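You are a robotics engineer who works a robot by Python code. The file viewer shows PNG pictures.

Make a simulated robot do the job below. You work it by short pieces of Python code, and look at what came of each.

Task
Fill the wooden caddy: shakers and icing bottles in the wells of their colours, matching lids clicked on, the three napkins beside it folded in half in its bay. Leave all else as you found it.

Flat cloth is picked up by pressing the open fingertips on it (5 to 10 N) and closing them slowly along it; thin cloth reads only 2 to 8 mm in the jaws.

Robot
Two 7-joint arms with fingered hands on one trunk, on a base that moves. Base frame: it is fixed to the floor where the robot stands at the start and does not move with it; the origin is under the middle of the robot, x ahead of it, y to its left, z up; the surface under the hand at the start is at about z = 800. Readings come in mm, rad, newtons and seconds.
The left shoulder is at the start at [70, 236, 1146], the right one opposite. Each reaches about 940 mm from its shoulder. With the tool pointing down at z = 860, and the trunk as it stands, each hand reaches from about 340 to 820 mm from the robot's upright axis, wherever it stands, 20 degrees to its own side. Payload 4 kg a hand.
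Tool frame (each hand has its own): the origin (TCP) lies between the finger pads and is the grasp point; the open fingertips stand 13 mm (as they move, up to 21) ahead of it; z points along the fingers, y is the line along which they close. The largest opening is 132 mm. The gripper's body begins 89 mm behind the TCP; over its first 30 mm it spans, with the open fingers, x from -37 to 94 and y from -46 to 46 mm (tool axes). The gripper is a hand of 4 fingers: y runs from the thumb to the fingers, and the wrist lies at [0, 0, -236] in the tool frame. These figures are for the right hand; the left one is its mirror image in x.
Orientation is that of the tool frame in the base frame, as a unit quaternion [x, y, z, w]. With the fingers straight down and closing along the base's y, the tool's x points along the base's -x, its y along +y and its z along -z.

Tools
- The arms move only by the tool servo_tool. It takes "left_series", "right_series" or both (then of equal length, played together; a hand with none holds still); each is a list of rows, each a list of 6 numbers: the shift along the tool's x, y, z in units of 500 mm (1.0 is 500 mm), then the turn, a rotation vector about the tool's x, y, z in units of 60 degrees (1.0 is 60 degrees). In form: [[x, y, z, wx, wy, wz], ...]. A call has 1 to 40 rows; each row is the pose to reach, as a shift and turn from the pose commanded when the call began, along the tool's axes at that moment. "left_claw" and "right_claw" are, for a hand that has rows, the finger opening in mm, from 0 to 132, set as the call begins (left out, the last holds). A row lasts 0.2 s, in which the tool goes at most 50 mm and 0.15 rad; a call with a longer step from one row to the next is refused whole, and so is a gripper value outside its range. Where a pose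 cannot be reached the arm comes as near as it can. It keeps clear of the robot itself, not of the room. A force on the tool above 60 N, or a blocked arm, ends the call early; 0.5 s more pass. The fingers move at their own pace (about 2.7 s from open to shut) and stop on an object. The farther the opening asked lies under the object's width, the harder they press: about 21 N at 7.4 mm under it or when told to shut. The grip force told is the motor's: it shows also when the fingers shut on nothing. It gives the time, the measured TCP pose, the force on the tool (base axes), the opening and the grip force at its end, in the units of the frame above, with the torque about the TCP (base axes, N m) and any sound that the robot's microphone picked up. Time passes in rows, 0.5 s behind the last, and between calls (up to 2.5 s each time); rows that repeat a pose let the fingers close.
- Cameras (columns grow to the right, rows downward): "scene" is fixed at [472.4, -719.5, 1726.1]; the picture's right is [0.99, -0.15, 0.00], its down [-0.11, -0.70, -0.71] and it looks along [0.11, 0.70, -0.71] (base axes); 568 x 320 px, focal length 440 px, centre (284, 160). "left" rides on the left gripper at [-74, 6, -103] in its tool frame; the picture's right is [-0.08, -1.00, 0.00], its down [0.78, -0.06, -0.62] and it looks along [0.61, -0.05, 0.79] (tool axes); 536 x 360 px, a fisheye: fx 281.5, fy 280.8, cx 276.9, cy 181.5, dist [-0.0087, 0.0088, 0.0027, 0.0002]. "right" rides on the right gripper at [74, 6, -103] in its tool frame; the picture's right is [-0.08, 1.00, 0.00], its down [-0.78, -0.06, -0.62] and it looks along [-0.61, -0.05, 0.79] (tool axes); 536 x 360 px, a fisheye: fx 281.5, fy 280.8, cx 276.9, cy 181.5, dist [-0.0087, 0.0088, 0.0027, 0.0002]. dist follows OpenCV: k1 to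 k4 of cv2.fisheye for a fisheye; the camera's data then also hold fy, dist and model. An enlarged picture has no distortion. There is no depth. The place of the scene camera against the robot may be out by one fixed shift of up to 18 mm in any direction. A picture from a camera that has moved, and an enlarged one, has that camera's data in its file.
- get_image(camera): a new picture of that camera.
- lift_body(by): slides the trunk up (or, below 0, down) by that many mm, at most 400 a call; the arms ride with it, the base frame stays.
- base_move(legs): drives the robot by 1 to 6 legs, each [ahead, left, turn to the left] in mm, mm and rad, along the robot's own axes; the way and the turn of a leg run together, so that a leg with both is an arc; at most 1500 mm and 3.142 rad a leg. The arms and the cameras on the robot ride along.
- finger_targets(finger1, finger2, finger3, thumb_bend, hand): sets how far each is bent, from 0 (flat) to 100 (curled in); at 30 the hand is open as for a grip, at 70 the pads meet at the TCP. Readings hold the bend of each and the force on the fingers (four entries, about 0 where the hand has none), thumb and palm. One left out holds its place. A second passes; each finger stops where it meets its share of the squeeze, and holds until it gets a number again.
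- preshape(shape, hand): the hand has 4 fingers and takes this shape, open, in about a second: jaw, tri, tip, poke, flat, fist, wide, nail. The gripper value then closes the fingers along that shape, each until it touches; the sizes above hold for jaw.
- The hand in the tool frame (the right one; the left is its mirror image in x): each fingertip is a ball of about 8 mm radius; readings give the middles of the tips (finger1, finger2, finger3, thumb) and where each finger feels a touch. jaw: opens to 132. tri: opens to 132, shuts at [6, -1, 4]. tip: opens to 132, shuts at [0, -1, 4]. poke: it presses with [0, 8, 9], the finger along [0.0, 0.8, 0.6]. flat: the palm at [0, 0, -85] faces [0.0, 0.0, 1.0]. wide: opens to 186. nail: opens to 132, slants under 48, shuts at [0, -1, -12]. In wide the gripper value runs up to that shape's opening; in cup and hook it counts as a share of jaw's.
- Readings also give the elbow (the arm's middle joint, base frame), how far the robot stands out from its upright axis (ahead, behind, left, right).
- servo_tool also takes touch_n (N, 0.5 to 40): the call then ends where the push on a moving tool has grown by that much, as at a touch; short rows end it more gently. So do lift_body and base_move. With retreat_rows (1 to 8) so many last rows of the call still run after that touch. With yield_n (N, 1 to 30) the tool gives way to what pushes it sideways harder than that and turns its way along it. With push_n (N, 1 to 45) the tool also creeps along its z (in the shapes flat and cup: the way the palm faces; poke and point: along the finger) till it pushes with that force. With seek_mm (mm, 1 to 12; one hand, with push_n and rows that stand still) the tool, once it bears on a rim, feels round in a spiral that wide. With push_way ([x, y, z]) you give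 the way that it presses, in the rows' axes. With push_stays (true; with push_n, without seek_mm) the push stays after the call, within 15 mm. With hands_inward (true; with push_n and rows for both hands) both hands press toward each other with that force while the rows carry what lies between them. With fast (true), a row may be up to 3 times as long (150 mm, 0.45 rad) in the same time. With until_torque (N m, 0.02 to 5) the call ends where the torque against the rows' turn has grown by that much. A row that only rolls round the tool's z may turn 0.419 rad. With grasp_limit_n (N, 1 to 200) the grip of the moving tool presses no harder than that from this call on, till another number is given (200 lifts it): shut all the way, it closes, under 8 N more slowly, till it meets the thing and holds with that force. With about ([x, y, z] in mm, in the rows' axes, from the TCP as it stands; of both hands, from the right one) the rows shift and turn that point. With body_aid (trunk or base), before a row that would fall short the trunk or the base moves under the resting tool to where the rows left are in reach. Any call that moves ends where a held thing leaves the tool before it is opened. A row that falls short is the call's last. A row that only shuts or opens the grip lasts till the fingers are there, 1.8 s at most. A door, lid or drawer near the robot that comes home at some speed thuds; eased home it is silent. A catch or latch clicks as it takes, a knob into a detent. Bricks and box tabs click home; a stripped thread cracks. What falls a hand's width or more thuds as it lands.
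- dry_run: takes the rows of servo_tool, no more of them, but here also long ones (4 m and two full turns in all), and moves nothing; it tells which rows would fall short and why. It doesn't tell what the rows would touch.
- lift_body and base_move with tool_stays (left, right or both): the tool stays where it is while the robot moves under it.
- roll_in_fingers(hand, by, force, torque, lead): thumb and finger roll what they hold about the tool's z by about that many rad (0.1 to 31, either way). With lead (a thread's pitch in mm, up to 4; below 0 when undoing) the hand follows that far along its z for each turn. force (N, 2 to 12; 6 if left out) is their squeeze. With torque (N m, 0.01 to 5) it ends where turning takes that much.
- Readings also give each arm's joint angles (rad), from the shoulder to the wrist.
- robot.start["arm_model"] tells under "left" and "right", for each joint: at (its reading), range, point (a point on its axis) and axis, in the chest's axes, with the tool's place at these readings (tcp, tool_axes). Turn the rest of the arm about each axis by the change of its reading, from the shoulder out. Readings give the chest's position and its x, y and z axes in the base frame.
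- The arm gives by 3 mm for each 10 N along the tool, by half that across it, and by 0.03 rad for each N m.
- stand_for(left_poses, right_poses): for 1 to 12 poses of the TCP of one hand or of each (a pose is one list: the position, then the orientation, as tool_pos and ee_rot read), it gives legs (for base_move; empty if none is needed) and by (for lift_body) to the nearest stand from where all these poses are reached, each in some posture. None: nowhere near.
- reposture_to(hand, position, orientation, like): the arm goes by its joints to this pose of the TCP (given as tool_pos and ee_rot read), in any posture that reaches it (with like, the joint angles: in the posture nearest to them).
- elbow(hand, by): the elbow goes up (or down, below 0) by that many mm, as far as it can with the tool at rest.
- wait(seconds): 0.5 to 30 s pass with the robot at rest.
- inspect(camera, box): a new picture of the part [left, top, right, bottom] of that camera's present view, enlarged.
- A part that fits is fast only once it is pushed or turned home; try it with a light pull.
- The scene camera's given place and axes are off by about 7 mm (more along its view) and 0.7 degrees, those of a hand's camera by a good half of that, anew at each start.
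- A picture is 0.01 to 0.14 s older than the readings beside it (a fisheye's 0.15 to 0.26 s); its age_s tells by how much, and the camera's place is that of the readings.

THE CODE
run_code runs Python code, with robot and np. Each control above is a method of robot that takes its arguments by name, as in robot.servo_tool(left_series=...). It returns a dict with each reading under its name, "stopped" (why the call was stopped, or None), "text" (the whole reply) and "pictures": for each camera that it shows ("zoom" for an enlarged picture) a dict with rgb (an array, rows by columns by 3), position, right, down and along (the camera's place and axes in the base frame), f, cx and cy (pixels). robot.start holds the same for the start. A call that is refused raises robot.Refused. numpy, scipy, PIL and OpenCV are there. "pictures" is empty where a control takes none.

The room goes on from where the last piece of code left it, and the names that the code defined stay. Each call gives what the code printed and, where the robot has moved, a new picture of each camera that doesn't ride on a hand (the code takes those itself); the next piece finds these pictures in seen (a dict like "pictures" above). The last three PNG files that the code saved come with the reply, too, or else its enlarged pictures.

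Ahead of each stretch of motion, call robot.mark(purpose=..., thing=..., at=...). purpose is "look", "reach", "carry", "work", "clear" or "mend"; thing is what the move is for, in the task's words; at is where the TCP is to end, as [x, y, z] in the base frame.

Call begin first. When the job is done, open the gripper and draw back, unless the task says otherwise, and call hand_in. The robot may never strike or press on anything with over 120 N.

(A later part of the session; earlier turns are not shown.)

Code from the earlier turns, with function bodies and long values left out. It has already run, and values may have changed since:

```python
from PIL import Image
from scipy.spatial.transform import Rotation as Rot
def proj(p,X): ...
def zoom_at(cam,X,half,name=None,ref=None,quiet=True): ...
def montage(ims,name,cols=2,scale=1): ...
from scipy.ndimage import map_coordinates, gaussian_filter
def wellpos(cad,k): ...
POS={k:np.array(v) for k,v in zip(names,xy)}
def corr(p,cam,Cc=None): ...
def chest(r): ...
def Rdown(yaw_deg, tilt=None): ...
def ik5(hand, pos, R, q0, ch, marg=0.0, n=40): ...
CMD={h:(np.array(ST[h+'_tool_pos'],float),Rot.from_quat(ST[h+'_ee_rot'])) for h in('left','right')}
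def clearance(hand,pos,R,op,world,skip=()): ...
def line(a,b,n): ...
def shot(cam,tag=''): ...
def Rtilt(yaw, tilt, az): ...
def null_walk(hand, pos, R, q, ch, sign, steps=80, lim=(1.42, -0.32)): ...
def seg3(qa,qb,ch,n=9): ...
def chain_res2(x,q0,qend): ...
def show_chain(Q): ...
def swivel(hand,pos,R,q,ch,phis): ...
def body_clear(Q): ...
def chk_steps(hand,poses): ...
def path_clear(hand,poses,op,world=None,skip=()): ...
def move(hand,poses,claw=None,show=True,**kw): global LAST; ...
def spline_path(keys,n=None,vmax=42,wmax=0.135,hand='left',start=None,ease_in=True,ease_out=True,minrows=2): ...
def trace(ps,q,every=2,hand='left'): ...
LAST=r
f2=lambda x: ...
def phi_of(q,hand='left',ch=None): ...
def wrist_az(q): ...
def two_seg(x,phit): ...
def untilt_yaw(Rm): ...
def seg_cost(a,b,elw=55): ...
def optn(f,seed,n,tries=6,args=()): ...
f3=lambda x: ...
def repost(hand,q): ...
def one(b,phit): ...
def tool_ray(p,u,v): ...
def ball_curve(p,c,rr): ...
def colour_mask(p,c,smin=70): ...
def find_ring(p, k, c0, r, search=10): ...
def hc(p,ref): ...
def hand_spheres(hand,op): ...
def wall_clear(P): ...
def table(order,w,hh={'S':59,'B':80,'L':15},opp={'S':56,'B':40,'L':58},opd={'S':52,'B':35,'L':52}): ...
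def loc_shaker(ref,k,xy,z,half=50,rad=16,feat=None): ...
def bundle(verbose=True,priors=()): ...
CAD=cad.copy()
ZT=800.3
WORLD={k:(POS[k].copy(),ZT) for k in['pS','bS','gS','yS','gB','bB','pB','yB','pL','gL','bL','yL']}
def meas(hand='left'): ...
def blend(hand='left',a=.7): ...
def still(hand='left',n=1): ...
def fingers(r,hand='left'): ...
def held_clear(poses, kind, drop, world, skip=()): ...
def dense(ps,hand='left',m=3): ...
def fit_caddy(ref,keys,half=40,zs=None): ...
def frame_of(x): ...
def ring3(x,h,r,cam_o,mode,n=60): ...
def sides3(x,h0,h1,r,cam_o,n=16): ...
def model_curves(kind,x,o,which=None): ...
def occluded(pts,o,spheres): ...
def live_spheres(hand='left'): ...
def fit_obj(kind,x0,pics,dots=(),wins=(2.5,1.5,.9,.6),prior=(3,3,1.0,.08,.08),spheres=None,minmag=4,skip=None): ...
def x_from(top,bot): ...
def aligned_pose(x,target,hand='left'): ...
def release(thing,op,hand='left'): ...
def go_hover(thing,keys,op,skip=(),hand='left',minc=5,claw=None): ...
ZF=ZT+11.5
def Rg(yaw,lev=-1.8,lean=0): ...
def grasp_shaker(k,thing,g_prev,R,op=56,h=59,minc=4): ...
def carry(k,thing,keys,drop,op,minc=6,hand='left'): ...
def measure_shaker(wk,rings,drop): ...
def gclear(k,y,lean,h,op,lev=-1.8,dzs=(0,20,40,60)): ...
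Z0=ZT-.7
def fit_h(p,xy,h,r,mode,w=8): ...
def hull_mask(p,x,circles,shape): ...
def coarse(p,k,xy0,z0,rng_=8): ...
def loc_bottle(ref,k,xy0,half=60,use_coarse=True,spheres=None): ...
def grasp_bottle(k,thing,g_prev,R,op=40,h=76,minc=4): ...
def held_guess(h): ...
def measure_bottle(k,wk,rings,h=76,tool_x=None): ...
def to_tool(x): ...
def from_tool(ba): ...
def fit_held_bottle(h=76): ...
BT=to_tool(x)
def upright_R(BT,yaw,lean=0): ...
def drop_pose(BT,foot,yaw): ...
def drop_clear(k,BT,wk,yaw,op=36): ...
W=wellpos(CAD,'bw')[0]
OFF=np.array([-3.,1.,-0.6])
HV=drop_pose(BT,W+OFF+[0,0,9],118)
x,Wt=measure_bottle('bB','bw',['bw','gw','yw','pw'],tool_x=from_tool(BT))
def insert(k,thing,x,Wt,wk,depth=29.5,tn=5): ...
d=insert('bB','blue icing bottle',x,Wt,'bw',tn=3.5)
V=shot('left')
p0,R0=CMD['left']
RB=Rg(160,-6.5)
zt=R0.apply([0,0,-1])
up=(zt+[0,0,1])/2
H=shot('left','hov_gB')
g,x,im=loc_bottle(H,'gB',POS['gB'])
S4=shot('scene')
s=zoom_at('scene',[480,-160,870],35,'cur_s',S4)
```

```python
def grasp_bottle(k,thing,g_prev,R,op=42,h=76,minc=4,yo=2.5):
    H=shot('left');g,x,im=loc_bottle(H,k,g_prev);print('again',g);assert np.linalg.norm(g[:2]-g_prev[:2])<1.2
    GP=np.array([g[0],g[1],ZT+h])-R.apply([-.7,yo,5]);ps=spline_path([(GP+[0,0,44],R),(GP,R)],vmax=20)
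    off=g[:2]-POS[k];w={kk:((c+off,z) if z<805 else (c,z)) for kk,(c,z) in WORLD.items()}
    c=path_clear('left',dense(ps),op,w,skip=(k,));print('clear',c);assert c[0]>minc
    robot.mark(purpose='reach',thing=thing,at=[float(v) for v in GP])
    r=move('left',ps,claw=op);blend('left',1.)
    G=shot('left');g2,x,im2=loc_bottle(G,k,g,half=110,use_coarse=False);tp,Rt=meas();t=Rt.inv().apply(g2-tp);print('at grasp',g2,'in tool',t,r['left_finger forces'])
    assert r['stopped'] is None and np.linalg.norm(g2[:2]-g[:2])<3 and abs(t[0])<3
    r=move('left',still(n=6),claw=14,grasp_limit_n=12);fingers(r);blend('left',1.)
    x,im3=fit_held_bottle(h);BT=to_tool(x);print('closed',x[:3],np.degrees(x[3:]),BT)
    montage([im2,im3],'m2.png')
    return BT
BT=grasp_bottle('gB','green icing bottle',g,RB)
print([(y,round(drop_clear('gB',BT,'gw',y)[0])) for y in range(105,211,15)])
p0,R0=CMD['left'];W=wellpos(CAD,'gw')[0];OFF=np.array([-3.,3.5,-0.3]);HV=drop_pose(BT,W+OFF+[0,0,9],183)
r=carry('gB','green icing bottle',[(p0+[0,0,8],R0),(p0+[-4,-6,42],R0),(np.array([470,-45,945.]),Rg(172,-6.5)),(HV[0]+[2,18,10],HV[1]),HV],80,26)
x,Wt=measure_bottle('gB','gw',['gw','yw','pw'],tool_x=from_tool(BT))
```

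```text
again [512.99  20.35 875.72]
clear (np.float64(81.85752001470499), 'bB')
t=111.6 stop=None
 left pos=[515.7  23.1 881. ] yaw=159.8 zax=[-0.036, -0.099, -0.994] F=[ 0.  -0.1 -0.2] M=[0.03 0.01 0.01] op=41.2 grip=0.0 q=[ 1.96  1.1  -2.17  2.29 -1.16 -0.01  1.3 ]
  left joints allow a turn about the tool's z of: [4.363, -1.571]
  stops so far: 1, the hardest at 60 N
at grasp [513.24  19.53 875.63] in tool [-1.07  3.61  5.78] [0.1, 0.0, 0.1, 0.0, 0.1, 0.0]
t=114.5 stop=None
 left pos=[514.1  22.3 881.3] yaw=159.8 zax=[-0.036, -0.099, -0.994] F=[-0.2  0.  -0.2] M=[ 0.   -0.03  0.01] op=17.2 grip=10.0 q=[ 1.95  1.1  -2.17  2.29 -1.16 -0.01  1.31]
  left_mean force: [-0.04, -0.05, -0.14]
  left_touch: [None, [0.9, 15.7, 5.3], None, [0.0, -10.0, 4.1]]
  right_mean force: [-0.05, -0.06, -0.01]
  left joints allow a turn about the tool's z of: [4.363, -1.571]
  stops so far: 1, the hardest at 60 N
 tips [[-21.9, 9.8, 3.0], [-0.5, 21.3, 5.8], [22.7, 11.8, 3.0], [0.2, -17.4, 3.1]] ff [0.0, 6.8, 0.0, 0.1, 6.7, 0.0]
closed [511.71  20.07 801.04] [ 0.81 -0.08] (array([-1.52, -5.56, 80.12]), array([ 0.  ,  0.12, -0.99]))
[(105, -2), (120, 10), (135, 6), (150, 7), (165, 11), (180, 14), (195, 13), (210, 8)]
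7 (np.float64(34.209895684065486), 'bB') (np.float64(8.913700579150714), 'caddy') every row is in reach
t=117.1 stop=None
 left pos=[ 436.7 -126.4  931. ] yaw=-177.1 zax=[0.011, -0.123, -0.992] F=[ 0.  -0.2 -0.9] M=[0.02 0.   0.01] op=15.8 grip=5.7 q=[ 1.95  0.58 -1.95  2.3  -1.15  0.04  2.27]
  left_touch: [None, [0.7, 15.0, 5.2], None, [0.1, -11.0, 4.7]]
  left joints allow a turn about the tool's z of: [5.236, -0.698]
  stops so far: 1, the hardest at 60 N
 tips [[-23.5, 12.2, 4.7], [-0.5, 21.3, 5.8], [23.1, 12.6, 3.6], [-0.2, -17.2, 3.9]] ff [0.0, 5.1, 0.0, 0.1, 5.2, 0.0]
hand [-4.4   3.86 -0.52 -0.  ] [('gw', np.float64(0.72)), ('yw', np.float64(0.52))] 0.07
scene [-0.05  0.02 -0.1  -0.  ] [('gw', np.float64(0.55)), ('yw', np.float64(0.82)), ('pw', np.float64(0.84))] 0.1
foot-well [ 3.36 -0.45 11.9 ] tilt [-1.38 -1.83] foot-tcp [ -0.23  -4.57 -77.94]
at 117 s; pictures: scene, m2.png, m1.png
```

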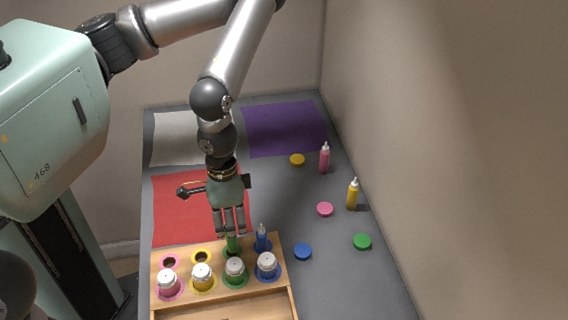

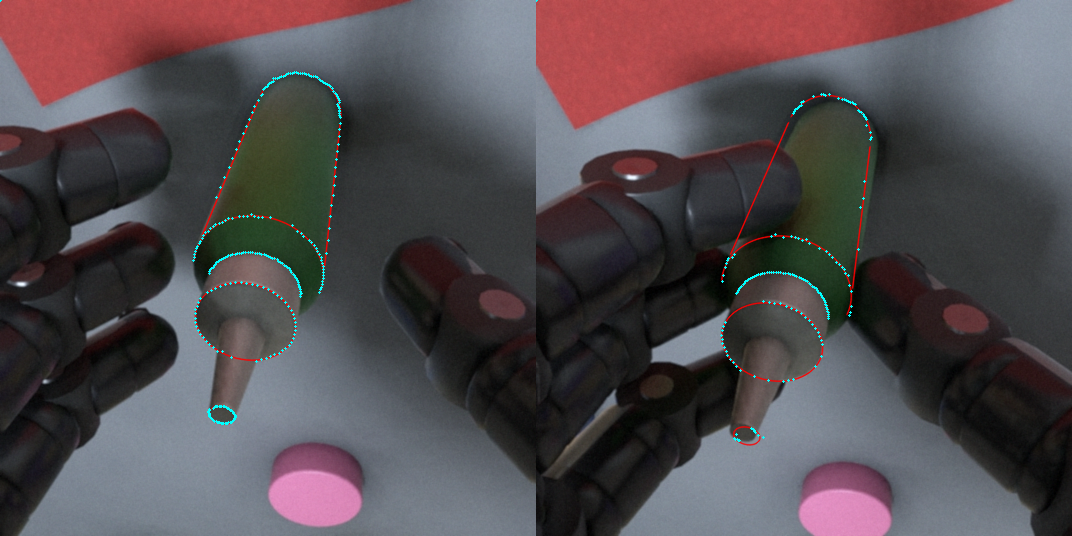

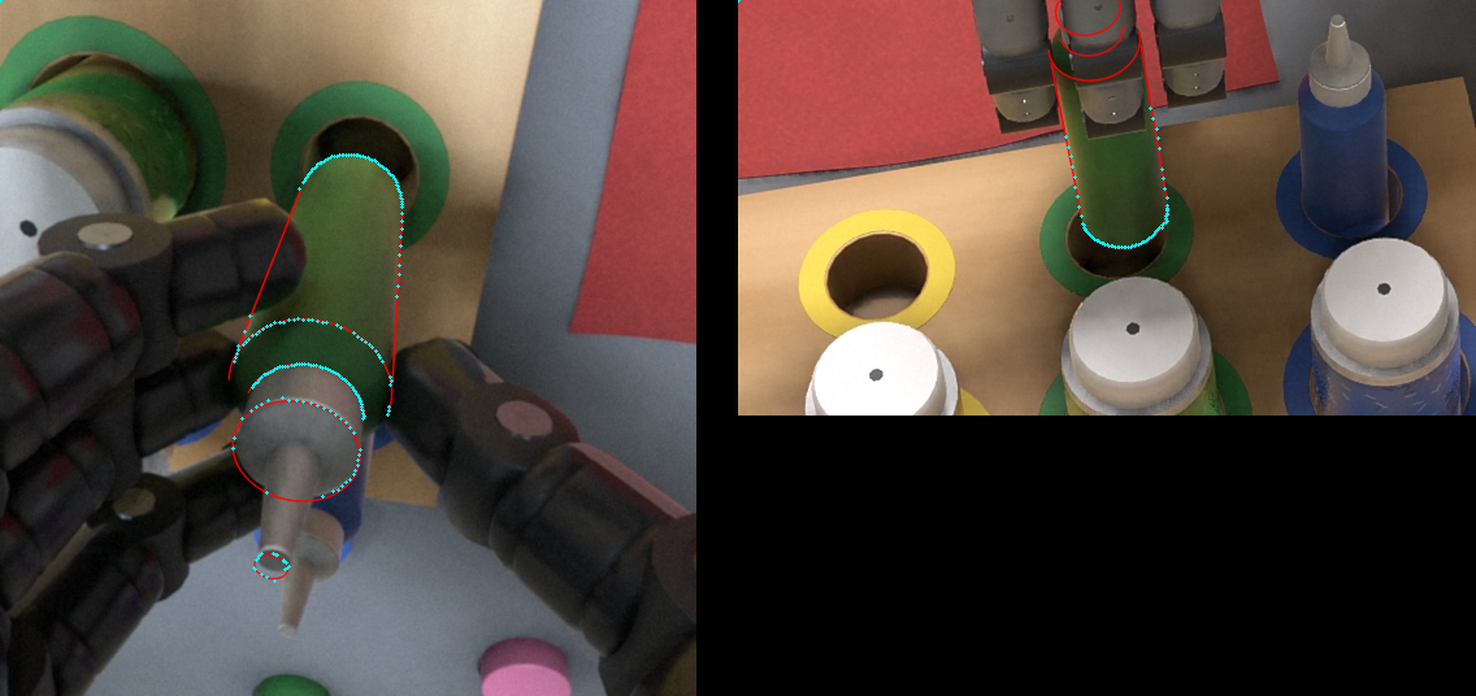

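```python
d=insert('gB','green icing bottle',x,Wt,'gw',tn=3.5)
assert d>27
print([(y,l,round(gclear('yB',y,l,76,42,-6.5)[0])) for y in(160,170,180) for l in(8,11)])
release('green icing bottle',38)
p0,R0=CMD['left'];RB=Rg(175,-6.5,10);zt=R0.apply([0,0,-1]);up=(zt+[0,0,1])/2
GY=np.array([*POS['yB'],ZT+76])-RB.apply([0,2.5,5])
r=go_hover('yellow icing bottle',[(p0+up*62,R0),(np.array([540,-70,972.]),Rg(180,-6.5,3)),(np.array([700,-15,972.]),Rg(176,-6.5,9)),(GY+[-2,1,65],RB)],42,skip=('gB',))
H=shot('left','hov_yB');g,x,im=loc_bottle(H,'yB',POS['yB']);print(g,POS['yB'])
S4=shot('scene');s=zoom_at('scene',[440,-160,870],35,'cur_s',S4)
montage([H,s,im],'m1.png')
```

```text
t=119.7 stop=stopped in row 8 (left hand): the force on the tool changed by as much as was asked; the commanded pose now lies on the row's line, as far along as the tool got
 left pos=[ 436.2 -127.7  891.9] yaw=-176.6 zax=[-0.017, -0.098, -0.995] F=[0.1 0.3 1.2] M=[-0.02  0.01 -0.02] op=15.5 grip=8.8 q=[ 1.85  0.56 -1.99  2.24 -1.12 -0.02  2.23]
  left_touch: [None, [-0.1, 15.3, 5.7], None, [-1.0, -11.4, 4.6]]
  left joints allow a turn about the tool's z of: [5.236, -0.698]
  stops so far: 1, the hardest at 60 N
  stopped in row 8 (left hand): the force on the tool changed by as much as was asked; the commanded pose now lies on the row's line, as far along as the tool got
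foot below rim 27.240170242181648
[(160, 8, 10), (160, 11, 16), (170, 8, 11), (170, 11, 18), (180, 8, 13), (180, 11, 20)]
open 37.0 [0.0, 0.0, 0.2, 0.0, 0.1, 0.1]
12 clear (np.float64(17.91880737213421), 'wall') every row is in reach
t=123.9 stop=None
 left pos=[752.5  -9.1 945.1] yaw=174.0 zax=[0.157, -0.125, -0.98] F=[-0.4  0.3 -0.2] M=[-0.05 -0.08  0.01] op=41.2 grip=0.1 q=[ 2.    0.89 -2.15  1.59 -1.14  0.15  1.13]
  left joints allow a turn about the tool's z of: [4.189, -1.92]
  stops so far: 1, the hardest at 60 N
[753.72 -16.   875.92] [755.02 -14.13]
at 124 s; pictures: scene, m1.png
```

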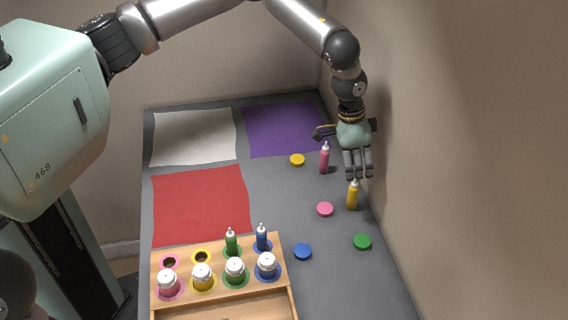

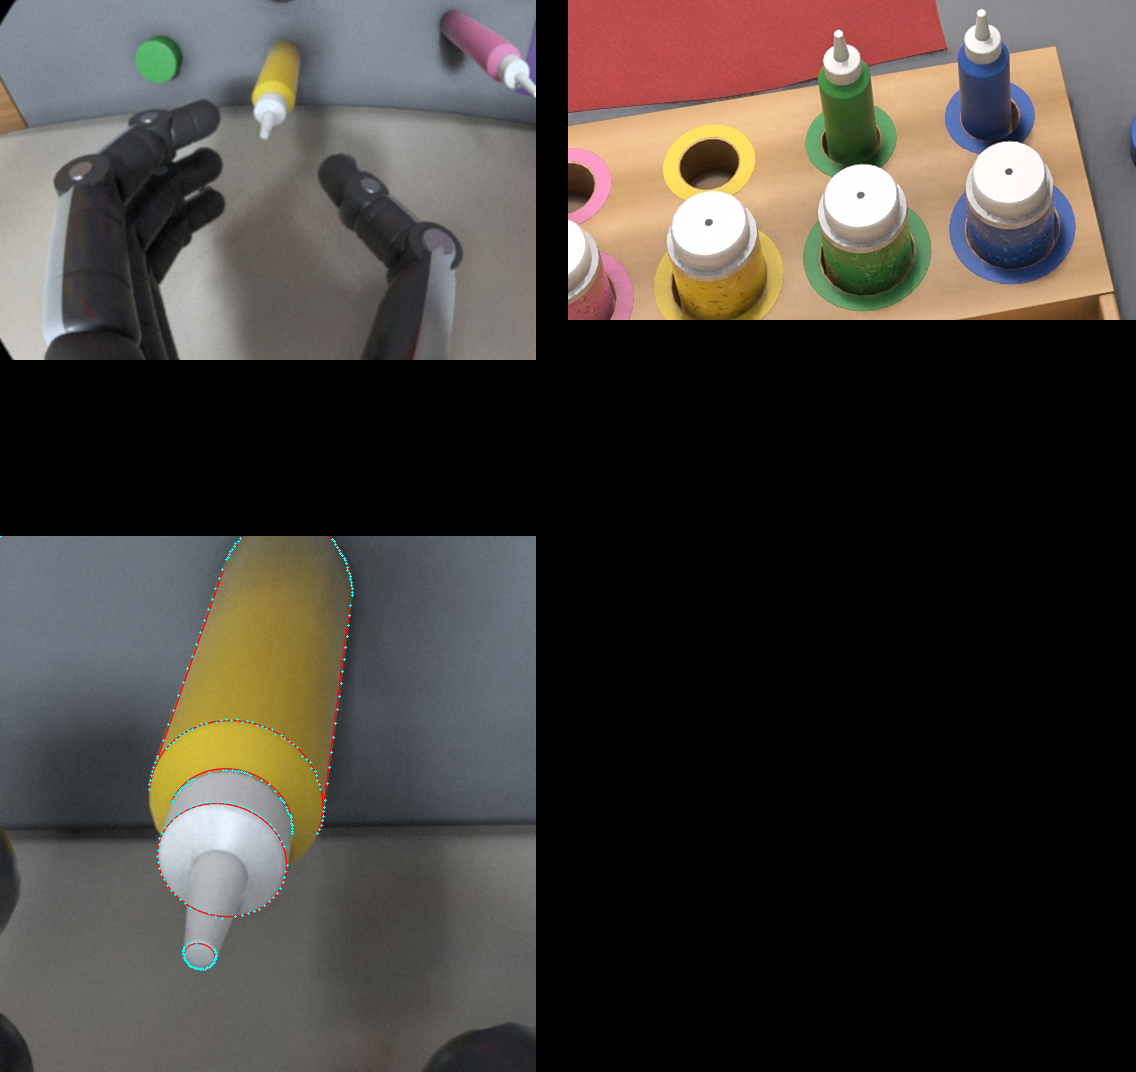

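```python
BT=grasp_bottle('yB','yellow icing bottle',g,RB)
print([(y,round(drop_clear('yB',BT,'yw',y)[0])) for y in range(150,211,15)])
p0,R0=CMD['left'];W=wellpos(CAD,'yw')[0];OFF=np.array([-3.5,5.5,-0.6]);HV=drop_pose(BT,W+OFF+[0,0,9],178)
r=carry('yB','yellow icing bottle',[(p0+[0,0,8],R0),(p0+[-10,0,42],R0),(np.array([620,-25,948.]),HV[1]),(np.array([460,-50,950.]),HV[1]),(HV[0]+[8,30,12],HV[1]),HV],80,26)
x,Wt=measure_bottle('yB','yw',['yw','pw'],tool_x=from_tool(BT))
```

```text
again [753.85 -16.03 875.76]
clear (np.float64(16.55969606466067), 'wall')
t=125.9 stop=None
 left pos=[754.5 -14.3 881.7] yaw=174.0 zax=[0.165, -0.127, -0.978] F=[-0.3  0.2 -0.3] M=[-0.03 -0.07  0.01] op=41.2 grip=0.0 q=[ 1.86  0.88 -2.15  1.55 -1.03  0.08  1.12]
  left joints allow a turn about the tool's z of: [4.189, -1.92]
  stops so far: 1, the hardest at 60 N
at grasp [755.22 -16.55 874.41] in tool [-0.4   1.33  7.54] [0.1, 0.0, 0.1, 0.0, 0.0, 0.1]
t=127.9 stop=None
 left pos=[754.4 -14.3 881.4] yaw=174.0 zax=[0.163, -0.127, -0.978] F=[-0.1  0.3 -0.1] M=[-0.04 -0.02  0.  ] op=19.1 grip=12.2 q=[ 1.86  0.88 -2.15  1.55 -1.03  0.08  1.12]
  left_mean force: [-0.25, 0.22, -0.19]
  left_touch: [None, [-1.3, 16.7, 5.0], None, [-1.6, -8.8, 4.2]]
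  right_mean force: [-0.1, -0.12, 0.22]
  left joints allow a turn about the tool's z of: [4.189, -1.92]
  stops so far: 1, the hardest at 60 N
 tips [[-22.6, 12.6, 4.0], [-0.4, 20.9, 5.8], [23.2, 11.7, 3.0], [-0.3, -16.4, 2.5]] ff [0.0, 7.1, 0.0, 0.1, 7.1, 0.0]
closed [753.64 -16.18 804.79] [ 0.12 -2.81] (array([-13.96,  -6.58,  75.07]), array([ 0.13,  0.12, -0.98]))
[(150, 4), (165, 9), (180, 10), (195, 8), (210, 4)]
13 (np.float64(16.8354256409325), 'wall') (np.float64(4.878686829819799), 'caddy') left hand would fall short: row 10, 11, 12 (row 10: joint 4, 5 at its end (1 is at the shoulder); short by 41.0 mm and 0.0 rad; another posture of the arm reaches the last pose; with body_aid the robot looks for a place from which the rows are in reach)
Traceback (most recent call last):
  File "code91", line 5, in <module>
    r=carry('yB','yellow icing bottle',[(p0+[0,0,8],R0),(p0+[-10,0,42],R0),(np.array([620,-25,948.]),HV[1]),(np.array([460,-50,950.]),HV[1]),(HV[0]+[8,30,12],HV[1]),HV],80,26)
  File "code73", line 6, in carry
    assert c1[0]>minc-3 and c2[0]>minc and 'every row' in d
           ^^^^^^^^^^^^^^^^^^^^^^^^^^^^^^^^^^^^^^^^^^^^^^^^
AssertionError
at 128 s; pictures: scene, m2.png
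```

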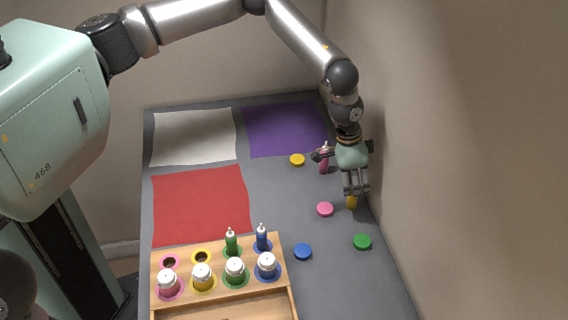

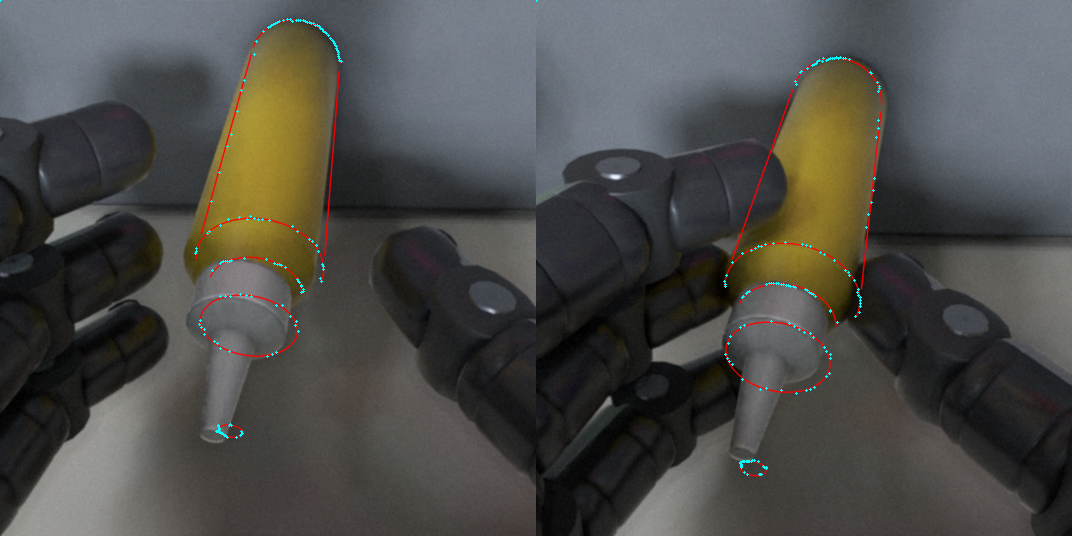

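```python
def support(kind,x,pics,spheres):
    tot=0
    for p in pics:
        g=p.get('_grad')
        if g is None:
            im=np.stack([gaussian_filter(np.asarray(p['rgb'])[...,k].astype(float),1.2) for k in range(3)],-1)
            g=p['_grad']=(np.gradient(im,axis=1),np.gradient(im,axis=0))
        o=p['position']
        for cv in model_curves(kind,x,o):
            vis=~occluded(cv,o,spheres);uv=proj(p,cv);tg=np.gradient(uv,axis=0);ln=np.linalg.norm(tg,axis=1);n=np.stack([tg[:,1],-tg[:,0]],1)/ln[:,None]
            H,W=g[0].shape[:2];ok=vis&(uv[:,0]>1)&(uv[:,0]<W-2)&(uv[:,1]>1)&(uv[:,1]<H-2)
            if not ok.any(): continue
            d=np.stack([map_coordinates(g[0][...,k],[uv[ok,1]-.5,uv[ok,0]-.5],order=1)*n[ok,0]+map_coordinates(g[1][...,k],[uv[ok,1]-.5,uv[ok,0]-.5],order=1)*n[ok,1] for k in range(3)],1)
            tot+=(np.minimum(np.linalg.norm(d,axis=1),6)*np.sqrt(ln[ok])).sum()
    return tot
def fit_multi(kind,x0,pics,spheres,sig=(1.5,1.5,1.0,.02,.02),n=7,pivot=76,prior=(4,4,1.5,.08,.08)):
    best=None;rg_=np.random.default_rng(1)
    for i in range(n):
        d=rg_.normal(size=5)*np.array(sig)*(i>0);x=np.array(x0)+d;x[0]-=d[4]*pivot;x[1]+=d[3]*pivot
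        try: x,ims=fit_obj(kind,x,pics,wins=(2.,1.2,.8,.5),prior=prior,minmag=2.,spheres=spheres)
        except Exception as e: continue
        s=support(kind,x,pics,spheres)
        if best is None or s>best[0]: best=(s,x,ims)
    return best[1],best[2]
def fit_held_bottle(h=76):
    G=shot('left');c,ax=held_guess(h);q=hc(zoom_at('left',c,115,None,G),G)
    x,ims=fit_multi('B',np.array([c[0],c[1],Z0+.5,0,0]),[q],live_spheres());return x,ims[0]
x,im=fit_held_bottle();BT=to_tool(x);print(x[:3],np.degrees(x[3:]),BT);Image.fromarray(im).save('m2.png')
qL=np.array(LAST['left_joint angles']);CHN=chest(LAST)
for y in(0,15,30,120,165,180,195):
    out=[]
    for dz in(9,-30):
        P,R=drop_pose(BT,W+OFF+[0,0,dz],y);q,e=ik5('left',P,R,qL,CHN);out.append((round(e),q[3].round(2),q[6].round(2)))
    print(y,round(drop_clear('yB',BT,'yw',y)[0]),out)
```

```text
[755.05 -15.17 800.29] [ 2.06 -1.29] (array([-13.45,  -8.23,  79.57]), array([ 0.16,  0.15, -0.98]))
0 3 [(0, np.float64(2.12), np.float64(-0.82)), (0, np.float64(2.09), np.float64(-0.85))]
15 5 [(0, np.float64(2.14), np.float64(-0.58)), (0, np.float64(2.11), np.float64(-0.61))]
30 10 [(0, np.float64(2.18), np.float64(-0.34)), (0, np.float64(2.14), np.float64(-0.37))]
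120 10 [(0, np.float64(2.44), np.float64(1.35)), (0, np.float64(2.41), np.float64(1.29))]
165 14 [(0, np.float64(2.5), np.float64(2.35)), (0, np.float64(2.46), np.float64(2.32))]
180 15 [(0, np.float64(2.49), np.float64(2.68)), (0, np.float64(2.45), np.float64(2.65))]
195 13 [(0, np.float64(2.47), np.float64(2.99)), (0, np.float64(2.42), np.float64(2.97))]
at 128 s; pictures: m2.png
```

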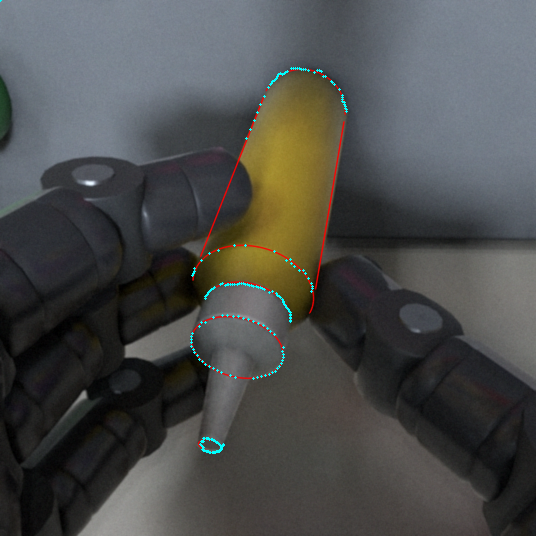

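```python
print([(y,round(drop_clear('yB',BT,'yw',y)[0]),drop_clear('yB',BT,'yw',y)[1]) for y in range(20,70,6)])
def measure_bottle(k,wk,rings,h=76,tool_x=None):
    W=wellpos(CAD,wk)[0];V=shot('left');S=shot('scene')
    dh,info,sd=fit_caddy(V,rings);print('hand',dh,info,round(sd,2))
    ds,info,sd=fit_caddy(S,rings);print('scene',ds,info,round(sd,2))
    tp,Rt=meas();q=hc(zoom_at('left',tp+[0,0,-8],115,None,V),V)
    s=corr(zoom_at('scene',W+[0,0,25],27,None,S),'scene');s['position']=s['position']+dh[:3]-ds[:3]
    x,ims=fit_multi('B',tool_x,[q,s],live_spheres(),n=5,sig=(1,1,.7,.02,.02))
    Wt=W+dh[:3];print('foot-well',x[:3]-Wt,'tilt',np.degrees(x[3:]),'foot-tcp',x[:3]-tp)
    montage(ims,'m1.png',scale=1.3);return x,Wt
YD=36;HV=drop_pose(BT,W+OFF+[0,0,9],YD);U=lambda y:upright_R(BT,y)
r=carry('yB','yellow icing bottle',[(p0+[0,0,8],R0),(p0+[-12,0,42],R0),(np.array([650,-25,950.]),U(140)),(np.array([540,-40,958.]),U(90)),(np.array([430,-65,958.]),U(50)),(HV[0]+[3,22,16],HV[1]),HV],80,26)
x,Wt=measure_bottle('yB','yw',['yw','pw','gw','yW'],tool_x=from_tool(BT))
```

```text
[(20, 6, 'yS'), (26, 9, 'yS'), (32, 11, 'yS'), (38, 14, 'yS'), (44, 16, 'yS'), (50, 19, 'yS'), (56, 21, 'gB'), (62, 15, 'gB'), (68, 9, 'gB')]
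22 (np.float64(16.977975699704984), 'wall') (np.float64(9.420589172291784), 'caddy') every row is in reach
t=133.5 stop=None
 left pos=[ 363.  -135.3  929.8] yaw=35.2 zax=[-0.21, 0.028, -0.977] F=[ 2.   1.2 -1.1] M=[-0.16  0.35  0.05] op=17.2 grip=8.3 q=[ 2.01  0.4  -2.03  2.23 -0.99  0.33 -0.18]
  left_touch: [None, [-1.8, 15.0, 4.6], None, [-1.2, -11.5, 4.1]]
  left joints allow a turn about the tool's z of: [2.793, -3.142]
  stops so far: 1, the hardest at 60 N
 tips [[-22.6, 12.6, 4.0], [-0.3, 20.3, 5.7], [23.2, 11.7, 3.0], [-0.3, -17.9, 4.3]] ff [0.1, 6.5, 0.0, 0.0, 6.5, 0.0]
hand [-2.53  5.33 -1.44 -0.  ] [('yw', np.float64(0.61)), ('gw', np.float64(0.27)), ('yW', np.float64(0.52))] 0.13
scene [-0.01 -0.02 -0.02 -0.  ] [('pw', np.float64(0.84)), ('gw', np.float64(0.55)), ('yW', np.float64(0.32))] 0.13
foot-well [-1.33  3.21  9.48] tilt [1.09 1.57] foot-tcp [ -1.37   5.01 -80.08]
at 134 s; pictures: scene, m1.png
```

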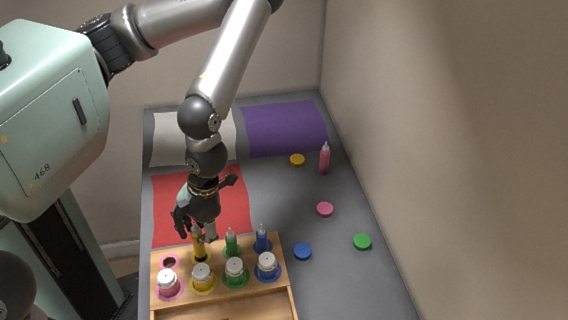

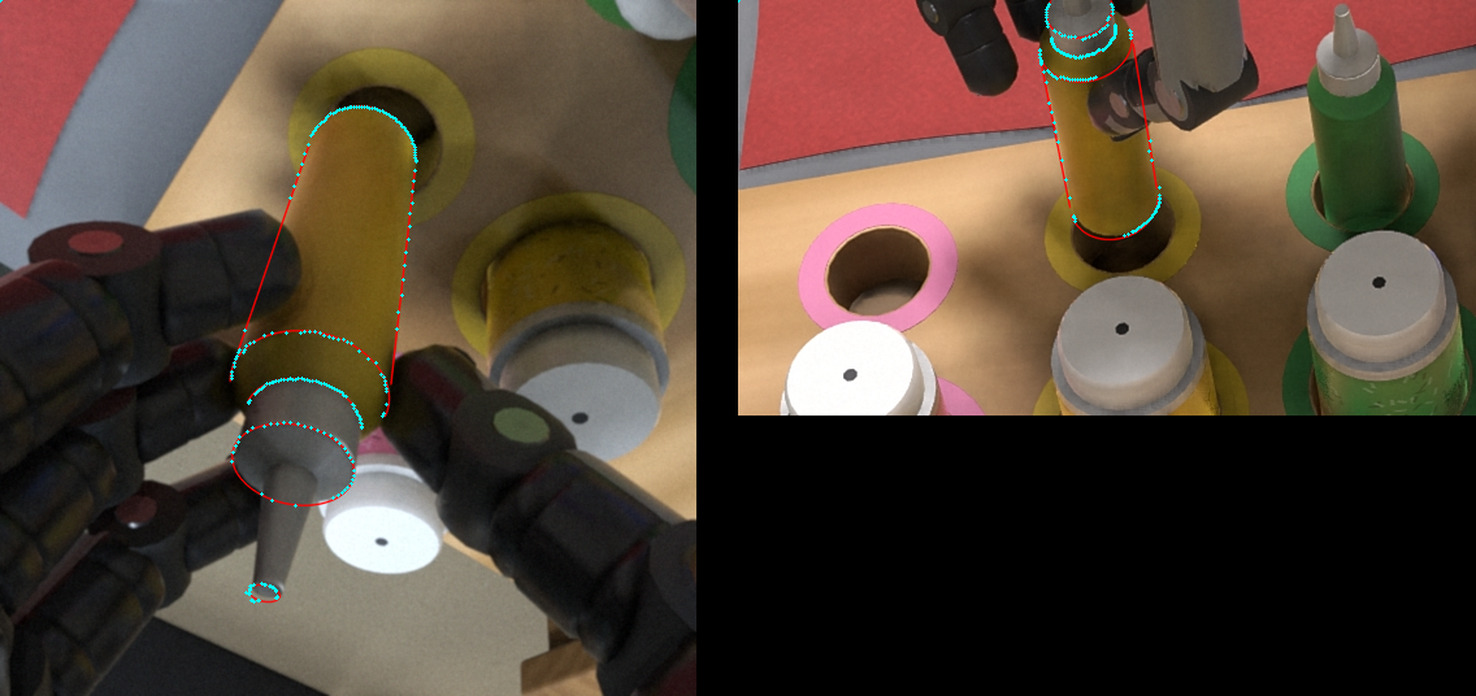

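```python
d=insert('yB','yellow icing bottle',x,Wt,'yw',tn=3.5)
assert d>26.5
print([(y,round(gclear('pB',y,0,76,42,-6.5)[0])) for y in range(45,121,15)])
release('yellow icing bottle',38)
p0,R0=CMD['left'];RB=Rg(62,-6.5,0);zt=R0.apply([0,0,-1]);up=(zt+[0,0,1])/2
GY=np.array([*POS['pB'],ZT+76])-RB.apply([0,2.5,5])
r=go_hover('pink icing bottle',[(p0+up*64,R0),(np.array([470,-50,972.]),Rg(45,-6.5,5)),(np.array([660,105,972.]),Rg(60,-6.5,0)),(GY+[-1,0,65],RB)],42,skip=('yB',))
H=shot('left','hov_pB');g,x,im=loc_bottle(H,'pB',POS['pB']);print(g,POS['pB'])
S4=shot('scene');s=zoom_at('scene',[400,-160,870],40,'cur_s',S4)
montage([H,s,im],'m1.png')
```

```text
t=136.1 stop=stopped in row 8 (left hand): the force on the tool changed by as much as was asked; the commanded pose now lies on the row's line, as far along as the tool got
 left pos=[ 361.6 -137.3  893.2] yaw=35.3 zax=[-0.189, 0.008, -0.982] F=[-0.5  0.3  0.4] M=[-0.05 -0.08  0.  ] op=17.2 grip=9.0 q=[ 1.93  0.38 -2.07  2.22 -0.97  0.2  -0.2 ]
  left_touch: [None, [-0.9, 14.0, 5.1], None, [-0.9, -10.8, 3.5]]
  left joints allow a turn about the tool's z of: [2.793, -3.142]
  stops so far: 1, the hardest at 60 N
  stopped in row 8 (left hand): the force on the tool changed by as much as was asked; the commanded pose now lies on the row's line, as far along as the tool got
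foot below rim 27.205025742144585
[(45, 11), (60, 25), (75, 21), (90, 18), (105, 19), (120, 25)]
open 37.3 [0.1, 0.0, 0.1, 0.0, 0.1, 0.1]
14 clear (np.float64(21.04595531795676), 'gB') every row is in reach
t=141.6 stop=None
 left pos=[711.7 121.7 948.1] yaw=61.8 zax=[-0.093, 0.051, -0.994] F=[-1.  -0.3  0.8] M=[ 0.04 -0.18 -0.02] op=41.2 grip=0.0 q=[ 2.19  0.93 -2.46  1.54 -1.31  0.42 -1.05]
  left joints allow a turn about the tool's z of: [1.92, -4.014]
  stops so far: 1, the hardest at 60 N
[710.46 123.16 876.89] [709.55 124.  ]
at 142 s; pictures: scene, m1.png
```

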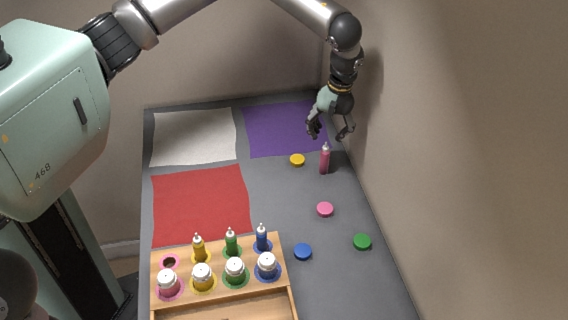

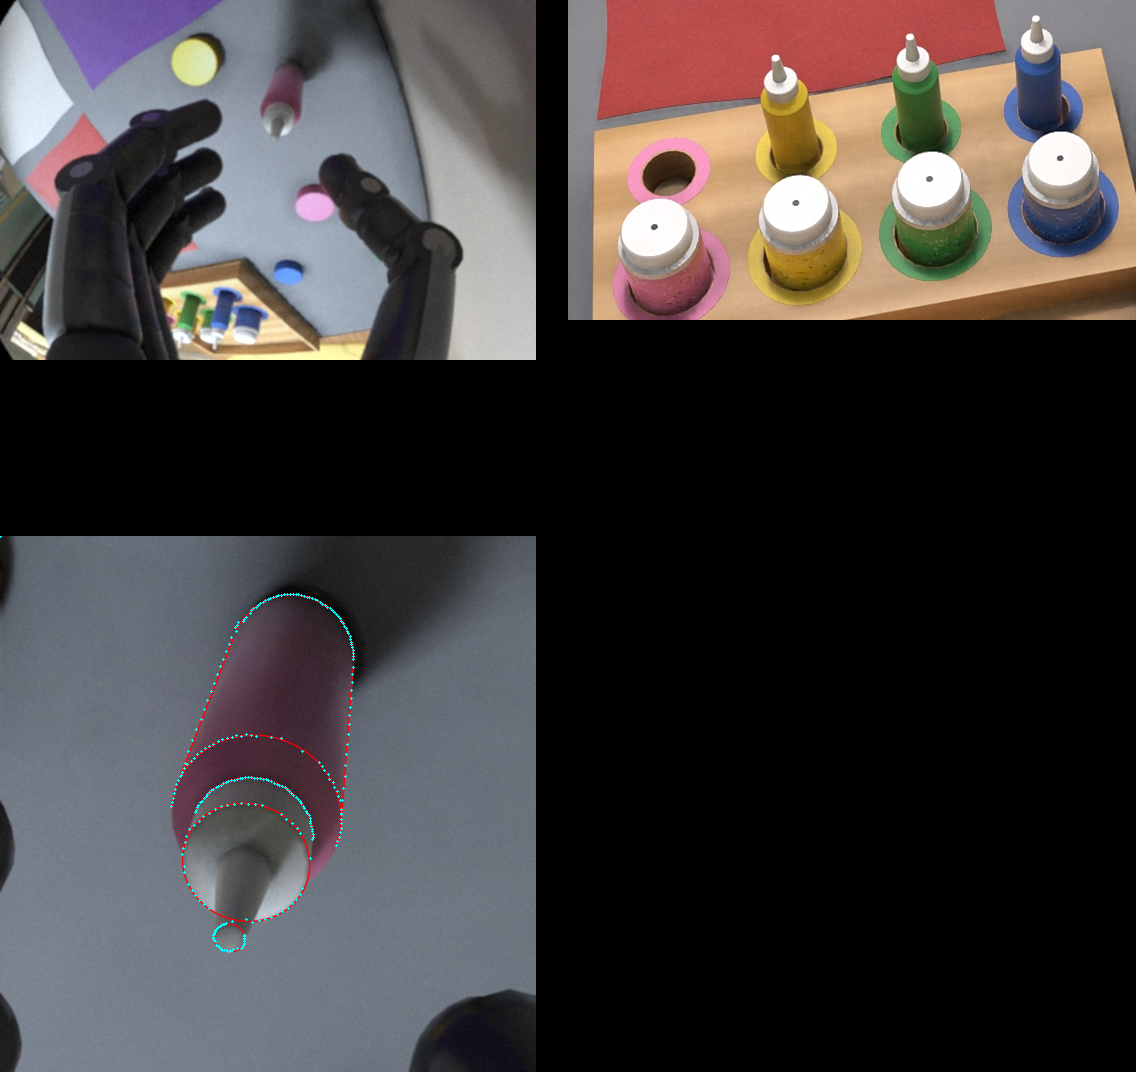

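```python
BT=grasp_bottle('pB','pink icing bottle',g,RB)
print([(y,round(drop_clear('pB',BT,'pw',y)[0])) for y in range(26,70,6)])
p0,R0=CMD['left'];W=wellpos(CAD,'pw')[0];OFF=np.array([-2.,7.,-1.3]);HV=drop_pose(BT,W+OFF+[0,0,9],44);U=lambda y:upright_R(BT,y)
r=carry('pB','pink icing bottle',[(p0+[0,0,8],R0),(p0+[-12,-6,42],R0),(np.array([600,45,950.]),U(56)),(np.array([450,-55,960.]),U(48)),(np.array([335,-92,958.]),U(44)),HV],80,26)
x,Wt=measure_bottle('pB','pw',['pw','yw','pW'],tool_x=from_tool(BT))
```

```text
again [710.44 123.23 876.88]
clear (np.float64(23.14475735255394), 'wall')
t=143.1 stop=None
 left pos=[713.1 121.9 880.7] yaw=61.7 zax=[-0.103, 0.059, -0.993] F=[-1.1 -0.3  0.1] M=[ 0.05 -0.17 -0.01] op=41.2 grip=0.0 q=[ 1.97  0.95 -2.34  1.48 -1.26  0.32 -1.06]
  left joints allow a turn about the tool's z of: [1.92, -4.014]
  stops so far: 1, the hardest at 60 N
at grasp [710.46 122.5  875.78] in tool [0.74 2.   5.2 ] [0.1, 0.1, 0.1, 0.0, 0.0, 0.0]
t=145.2 stop=None
 left pos=[713.  122.  880.8] yaw=61.7 zax=[-0.103, 0.059, -0.993] F=[-1.1 -0.4  0.4] M=[ 0.05 -0.19 -0.03] op=19.5 grip=12.0 q=[ 1.97  0.95 -2.34  1.48 -1.26  0.32 -1.06]
  left_mean force: [-1.09, -0.43, 0.36]
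  left_touch: [None, [-0.2, 16.8, 3.8], None, [0.2, -9.4, 4.4]]
  right_mean force: [0.04, -0.01, 0.11]
  left joints allow a turn about the tool's z of: [1.92, -4.014]
  stops so far: 1, the hardest at 60 N
 tips [[-23.4, 12.0, 2.6], [0.2, 22.4, 6.2], [23.5, 12.7, 3.1], [0.2, -15.8, 2.1]] ff [0.0, 7.0, 0.1, 0.1, 7.0, 0.0]
code67:32: RuntimeWarning: invalid value encountered in arccos
  b,R=frame_of(x);d=R.T@(cam_o-b);a=np.arctan2(d[1],d[0]);ac=np.arccos(r/np.hypot(d[0],d[1]));hs=np.linspace(h0,h1,n)
closed [713.53 124.73 800.08] [ 1.81 -3.7 ] (array([-2.37, -8.77, 80.25]), array([ 0.05,  0.16, -0.99]))
[(26, 10), (32, 13), (38, 16), (44, 19), (50, 22), (56, 20), (62, 15), (68, 10)]
15 (np.float64(22.828582642648257), 'wall') (np.float64(8.331569123056852), 'caddy') every row is in reach
t=149.4 stop=None
 left pos=[ 297.5 -140.6  929.6] yaw=44.1 zax=[-0.15, 0.077, -0.986] F=[-0.4  0.  -0.6] M=[ 0.   -0.08 -0.01] op=18.5 grip=11.7 q=[ 1.92  0.23 -1.85  2.29 -1.11  0.27  0.22]
  left_touch: [None, [-0.8, 14.3, 4.7], None, [-0.6, -10.2, 3.9]]
  left joints allow a turn about the tool's z of: [3.316, -2.793]
  stops so far: 1, the hardest at 60 N
 tips [[-22.8, 11.8, 2.9], [0.5, 21.7, 5.3], [23.5, 12.7, 3.1], [-0.2, -18.1, 2.7]] ff [0.0, 7.2, 0.1, 0.0, 7.2, 0.0]
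hand [-2.39  6.33 -1.4  -0.  ] [('pw', np.float64(0.56)), ('yw', np.float64(0.71)), ('pW', np.float64(0.5))] 0.11
scene [-0.01  0.02  0.    0.  ] [('pw', np.float64(0.61)), ('pW', np.float64(0.71))] 0.16
foot-well [ 2.29 -2.11  9.38] tilt [0.81 1.04] foot-tcp [ -4.14   1.56 -79.95]
at 149 s; pictures: scene, m2.png, m1.png
```

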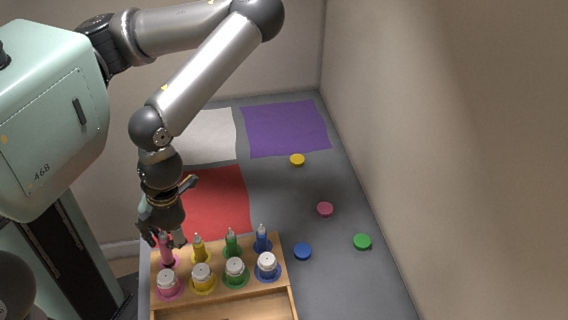

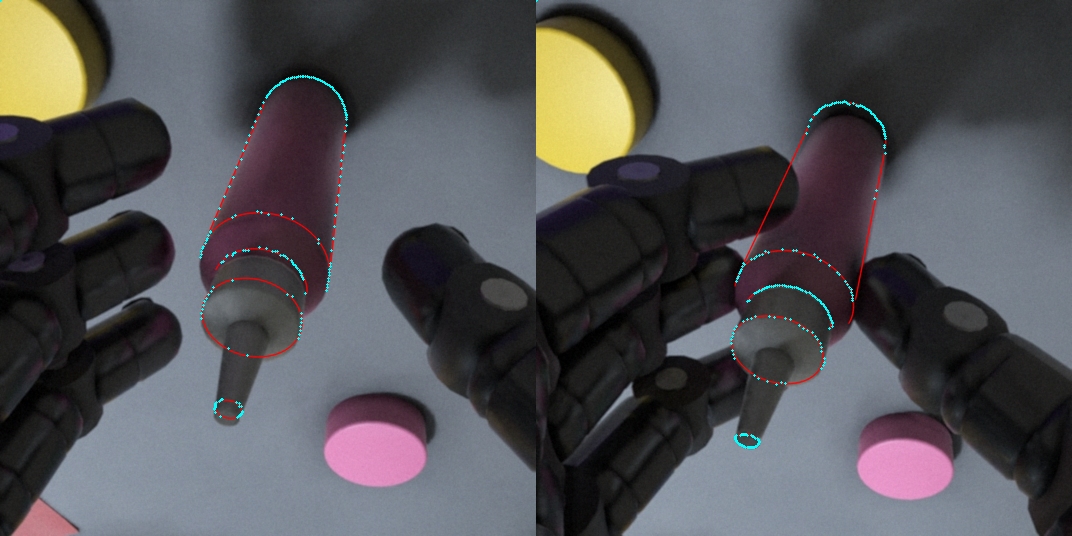

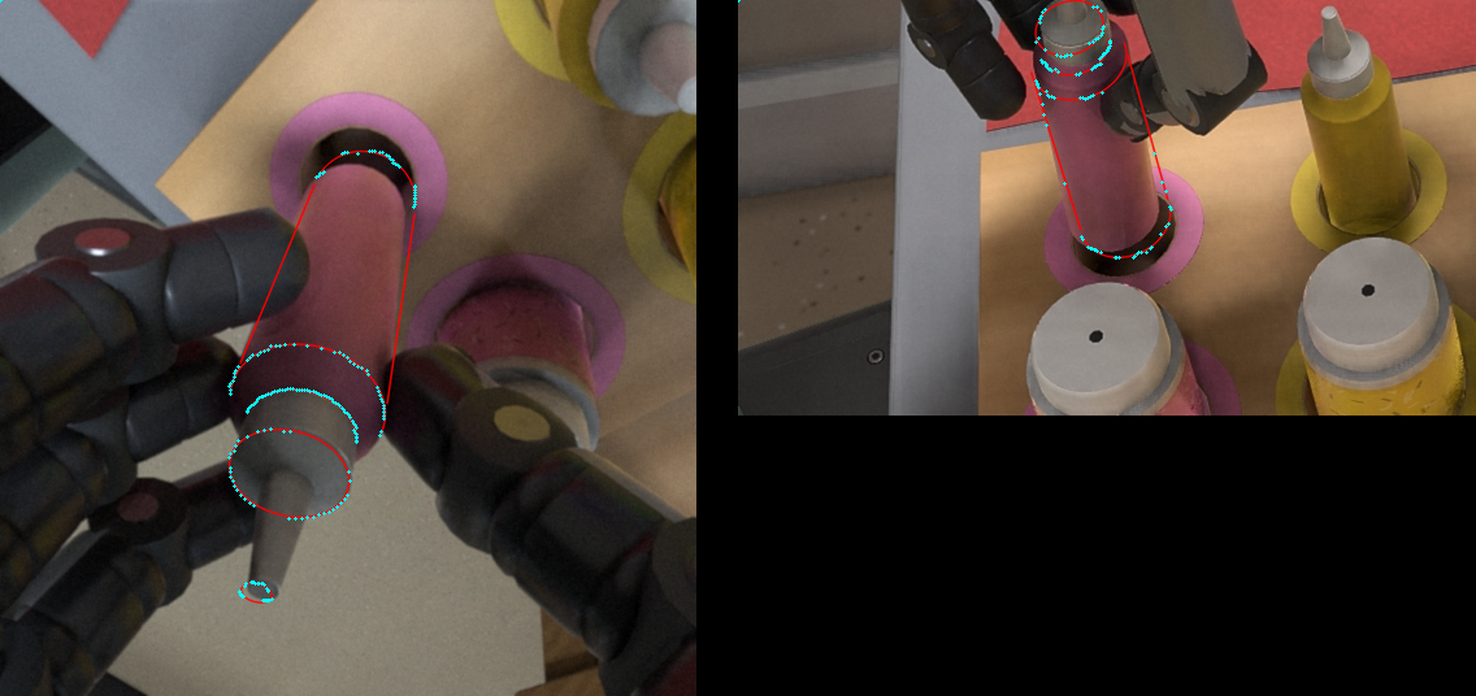

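```python
xs=x.copy();xs[0]-=4.5;xs[4]+=4.5/85
x,Wt=measure_bottle('pB','pw',['pw','yw','pW'],tool_x=xs)
```

```text
hand [-2.38  6.34 -1.4  -0.  ] [('pw', np.float64(0.56)), ('yw', np.float64(0.71)), ('pW', np.float64(0.5))] 0.11
scene [-0.03  0.02  0.    0.  ] [('pw', np.float64(0.62)), ('pW', np.float64(0.71))] 0.17
foot-well [-1.13 -2.36 11.86] tilt [0.04 4.1 ] foot-tcp [ -7.54   1.31 -77.46]
at 149 s; pictures: m1.png
```

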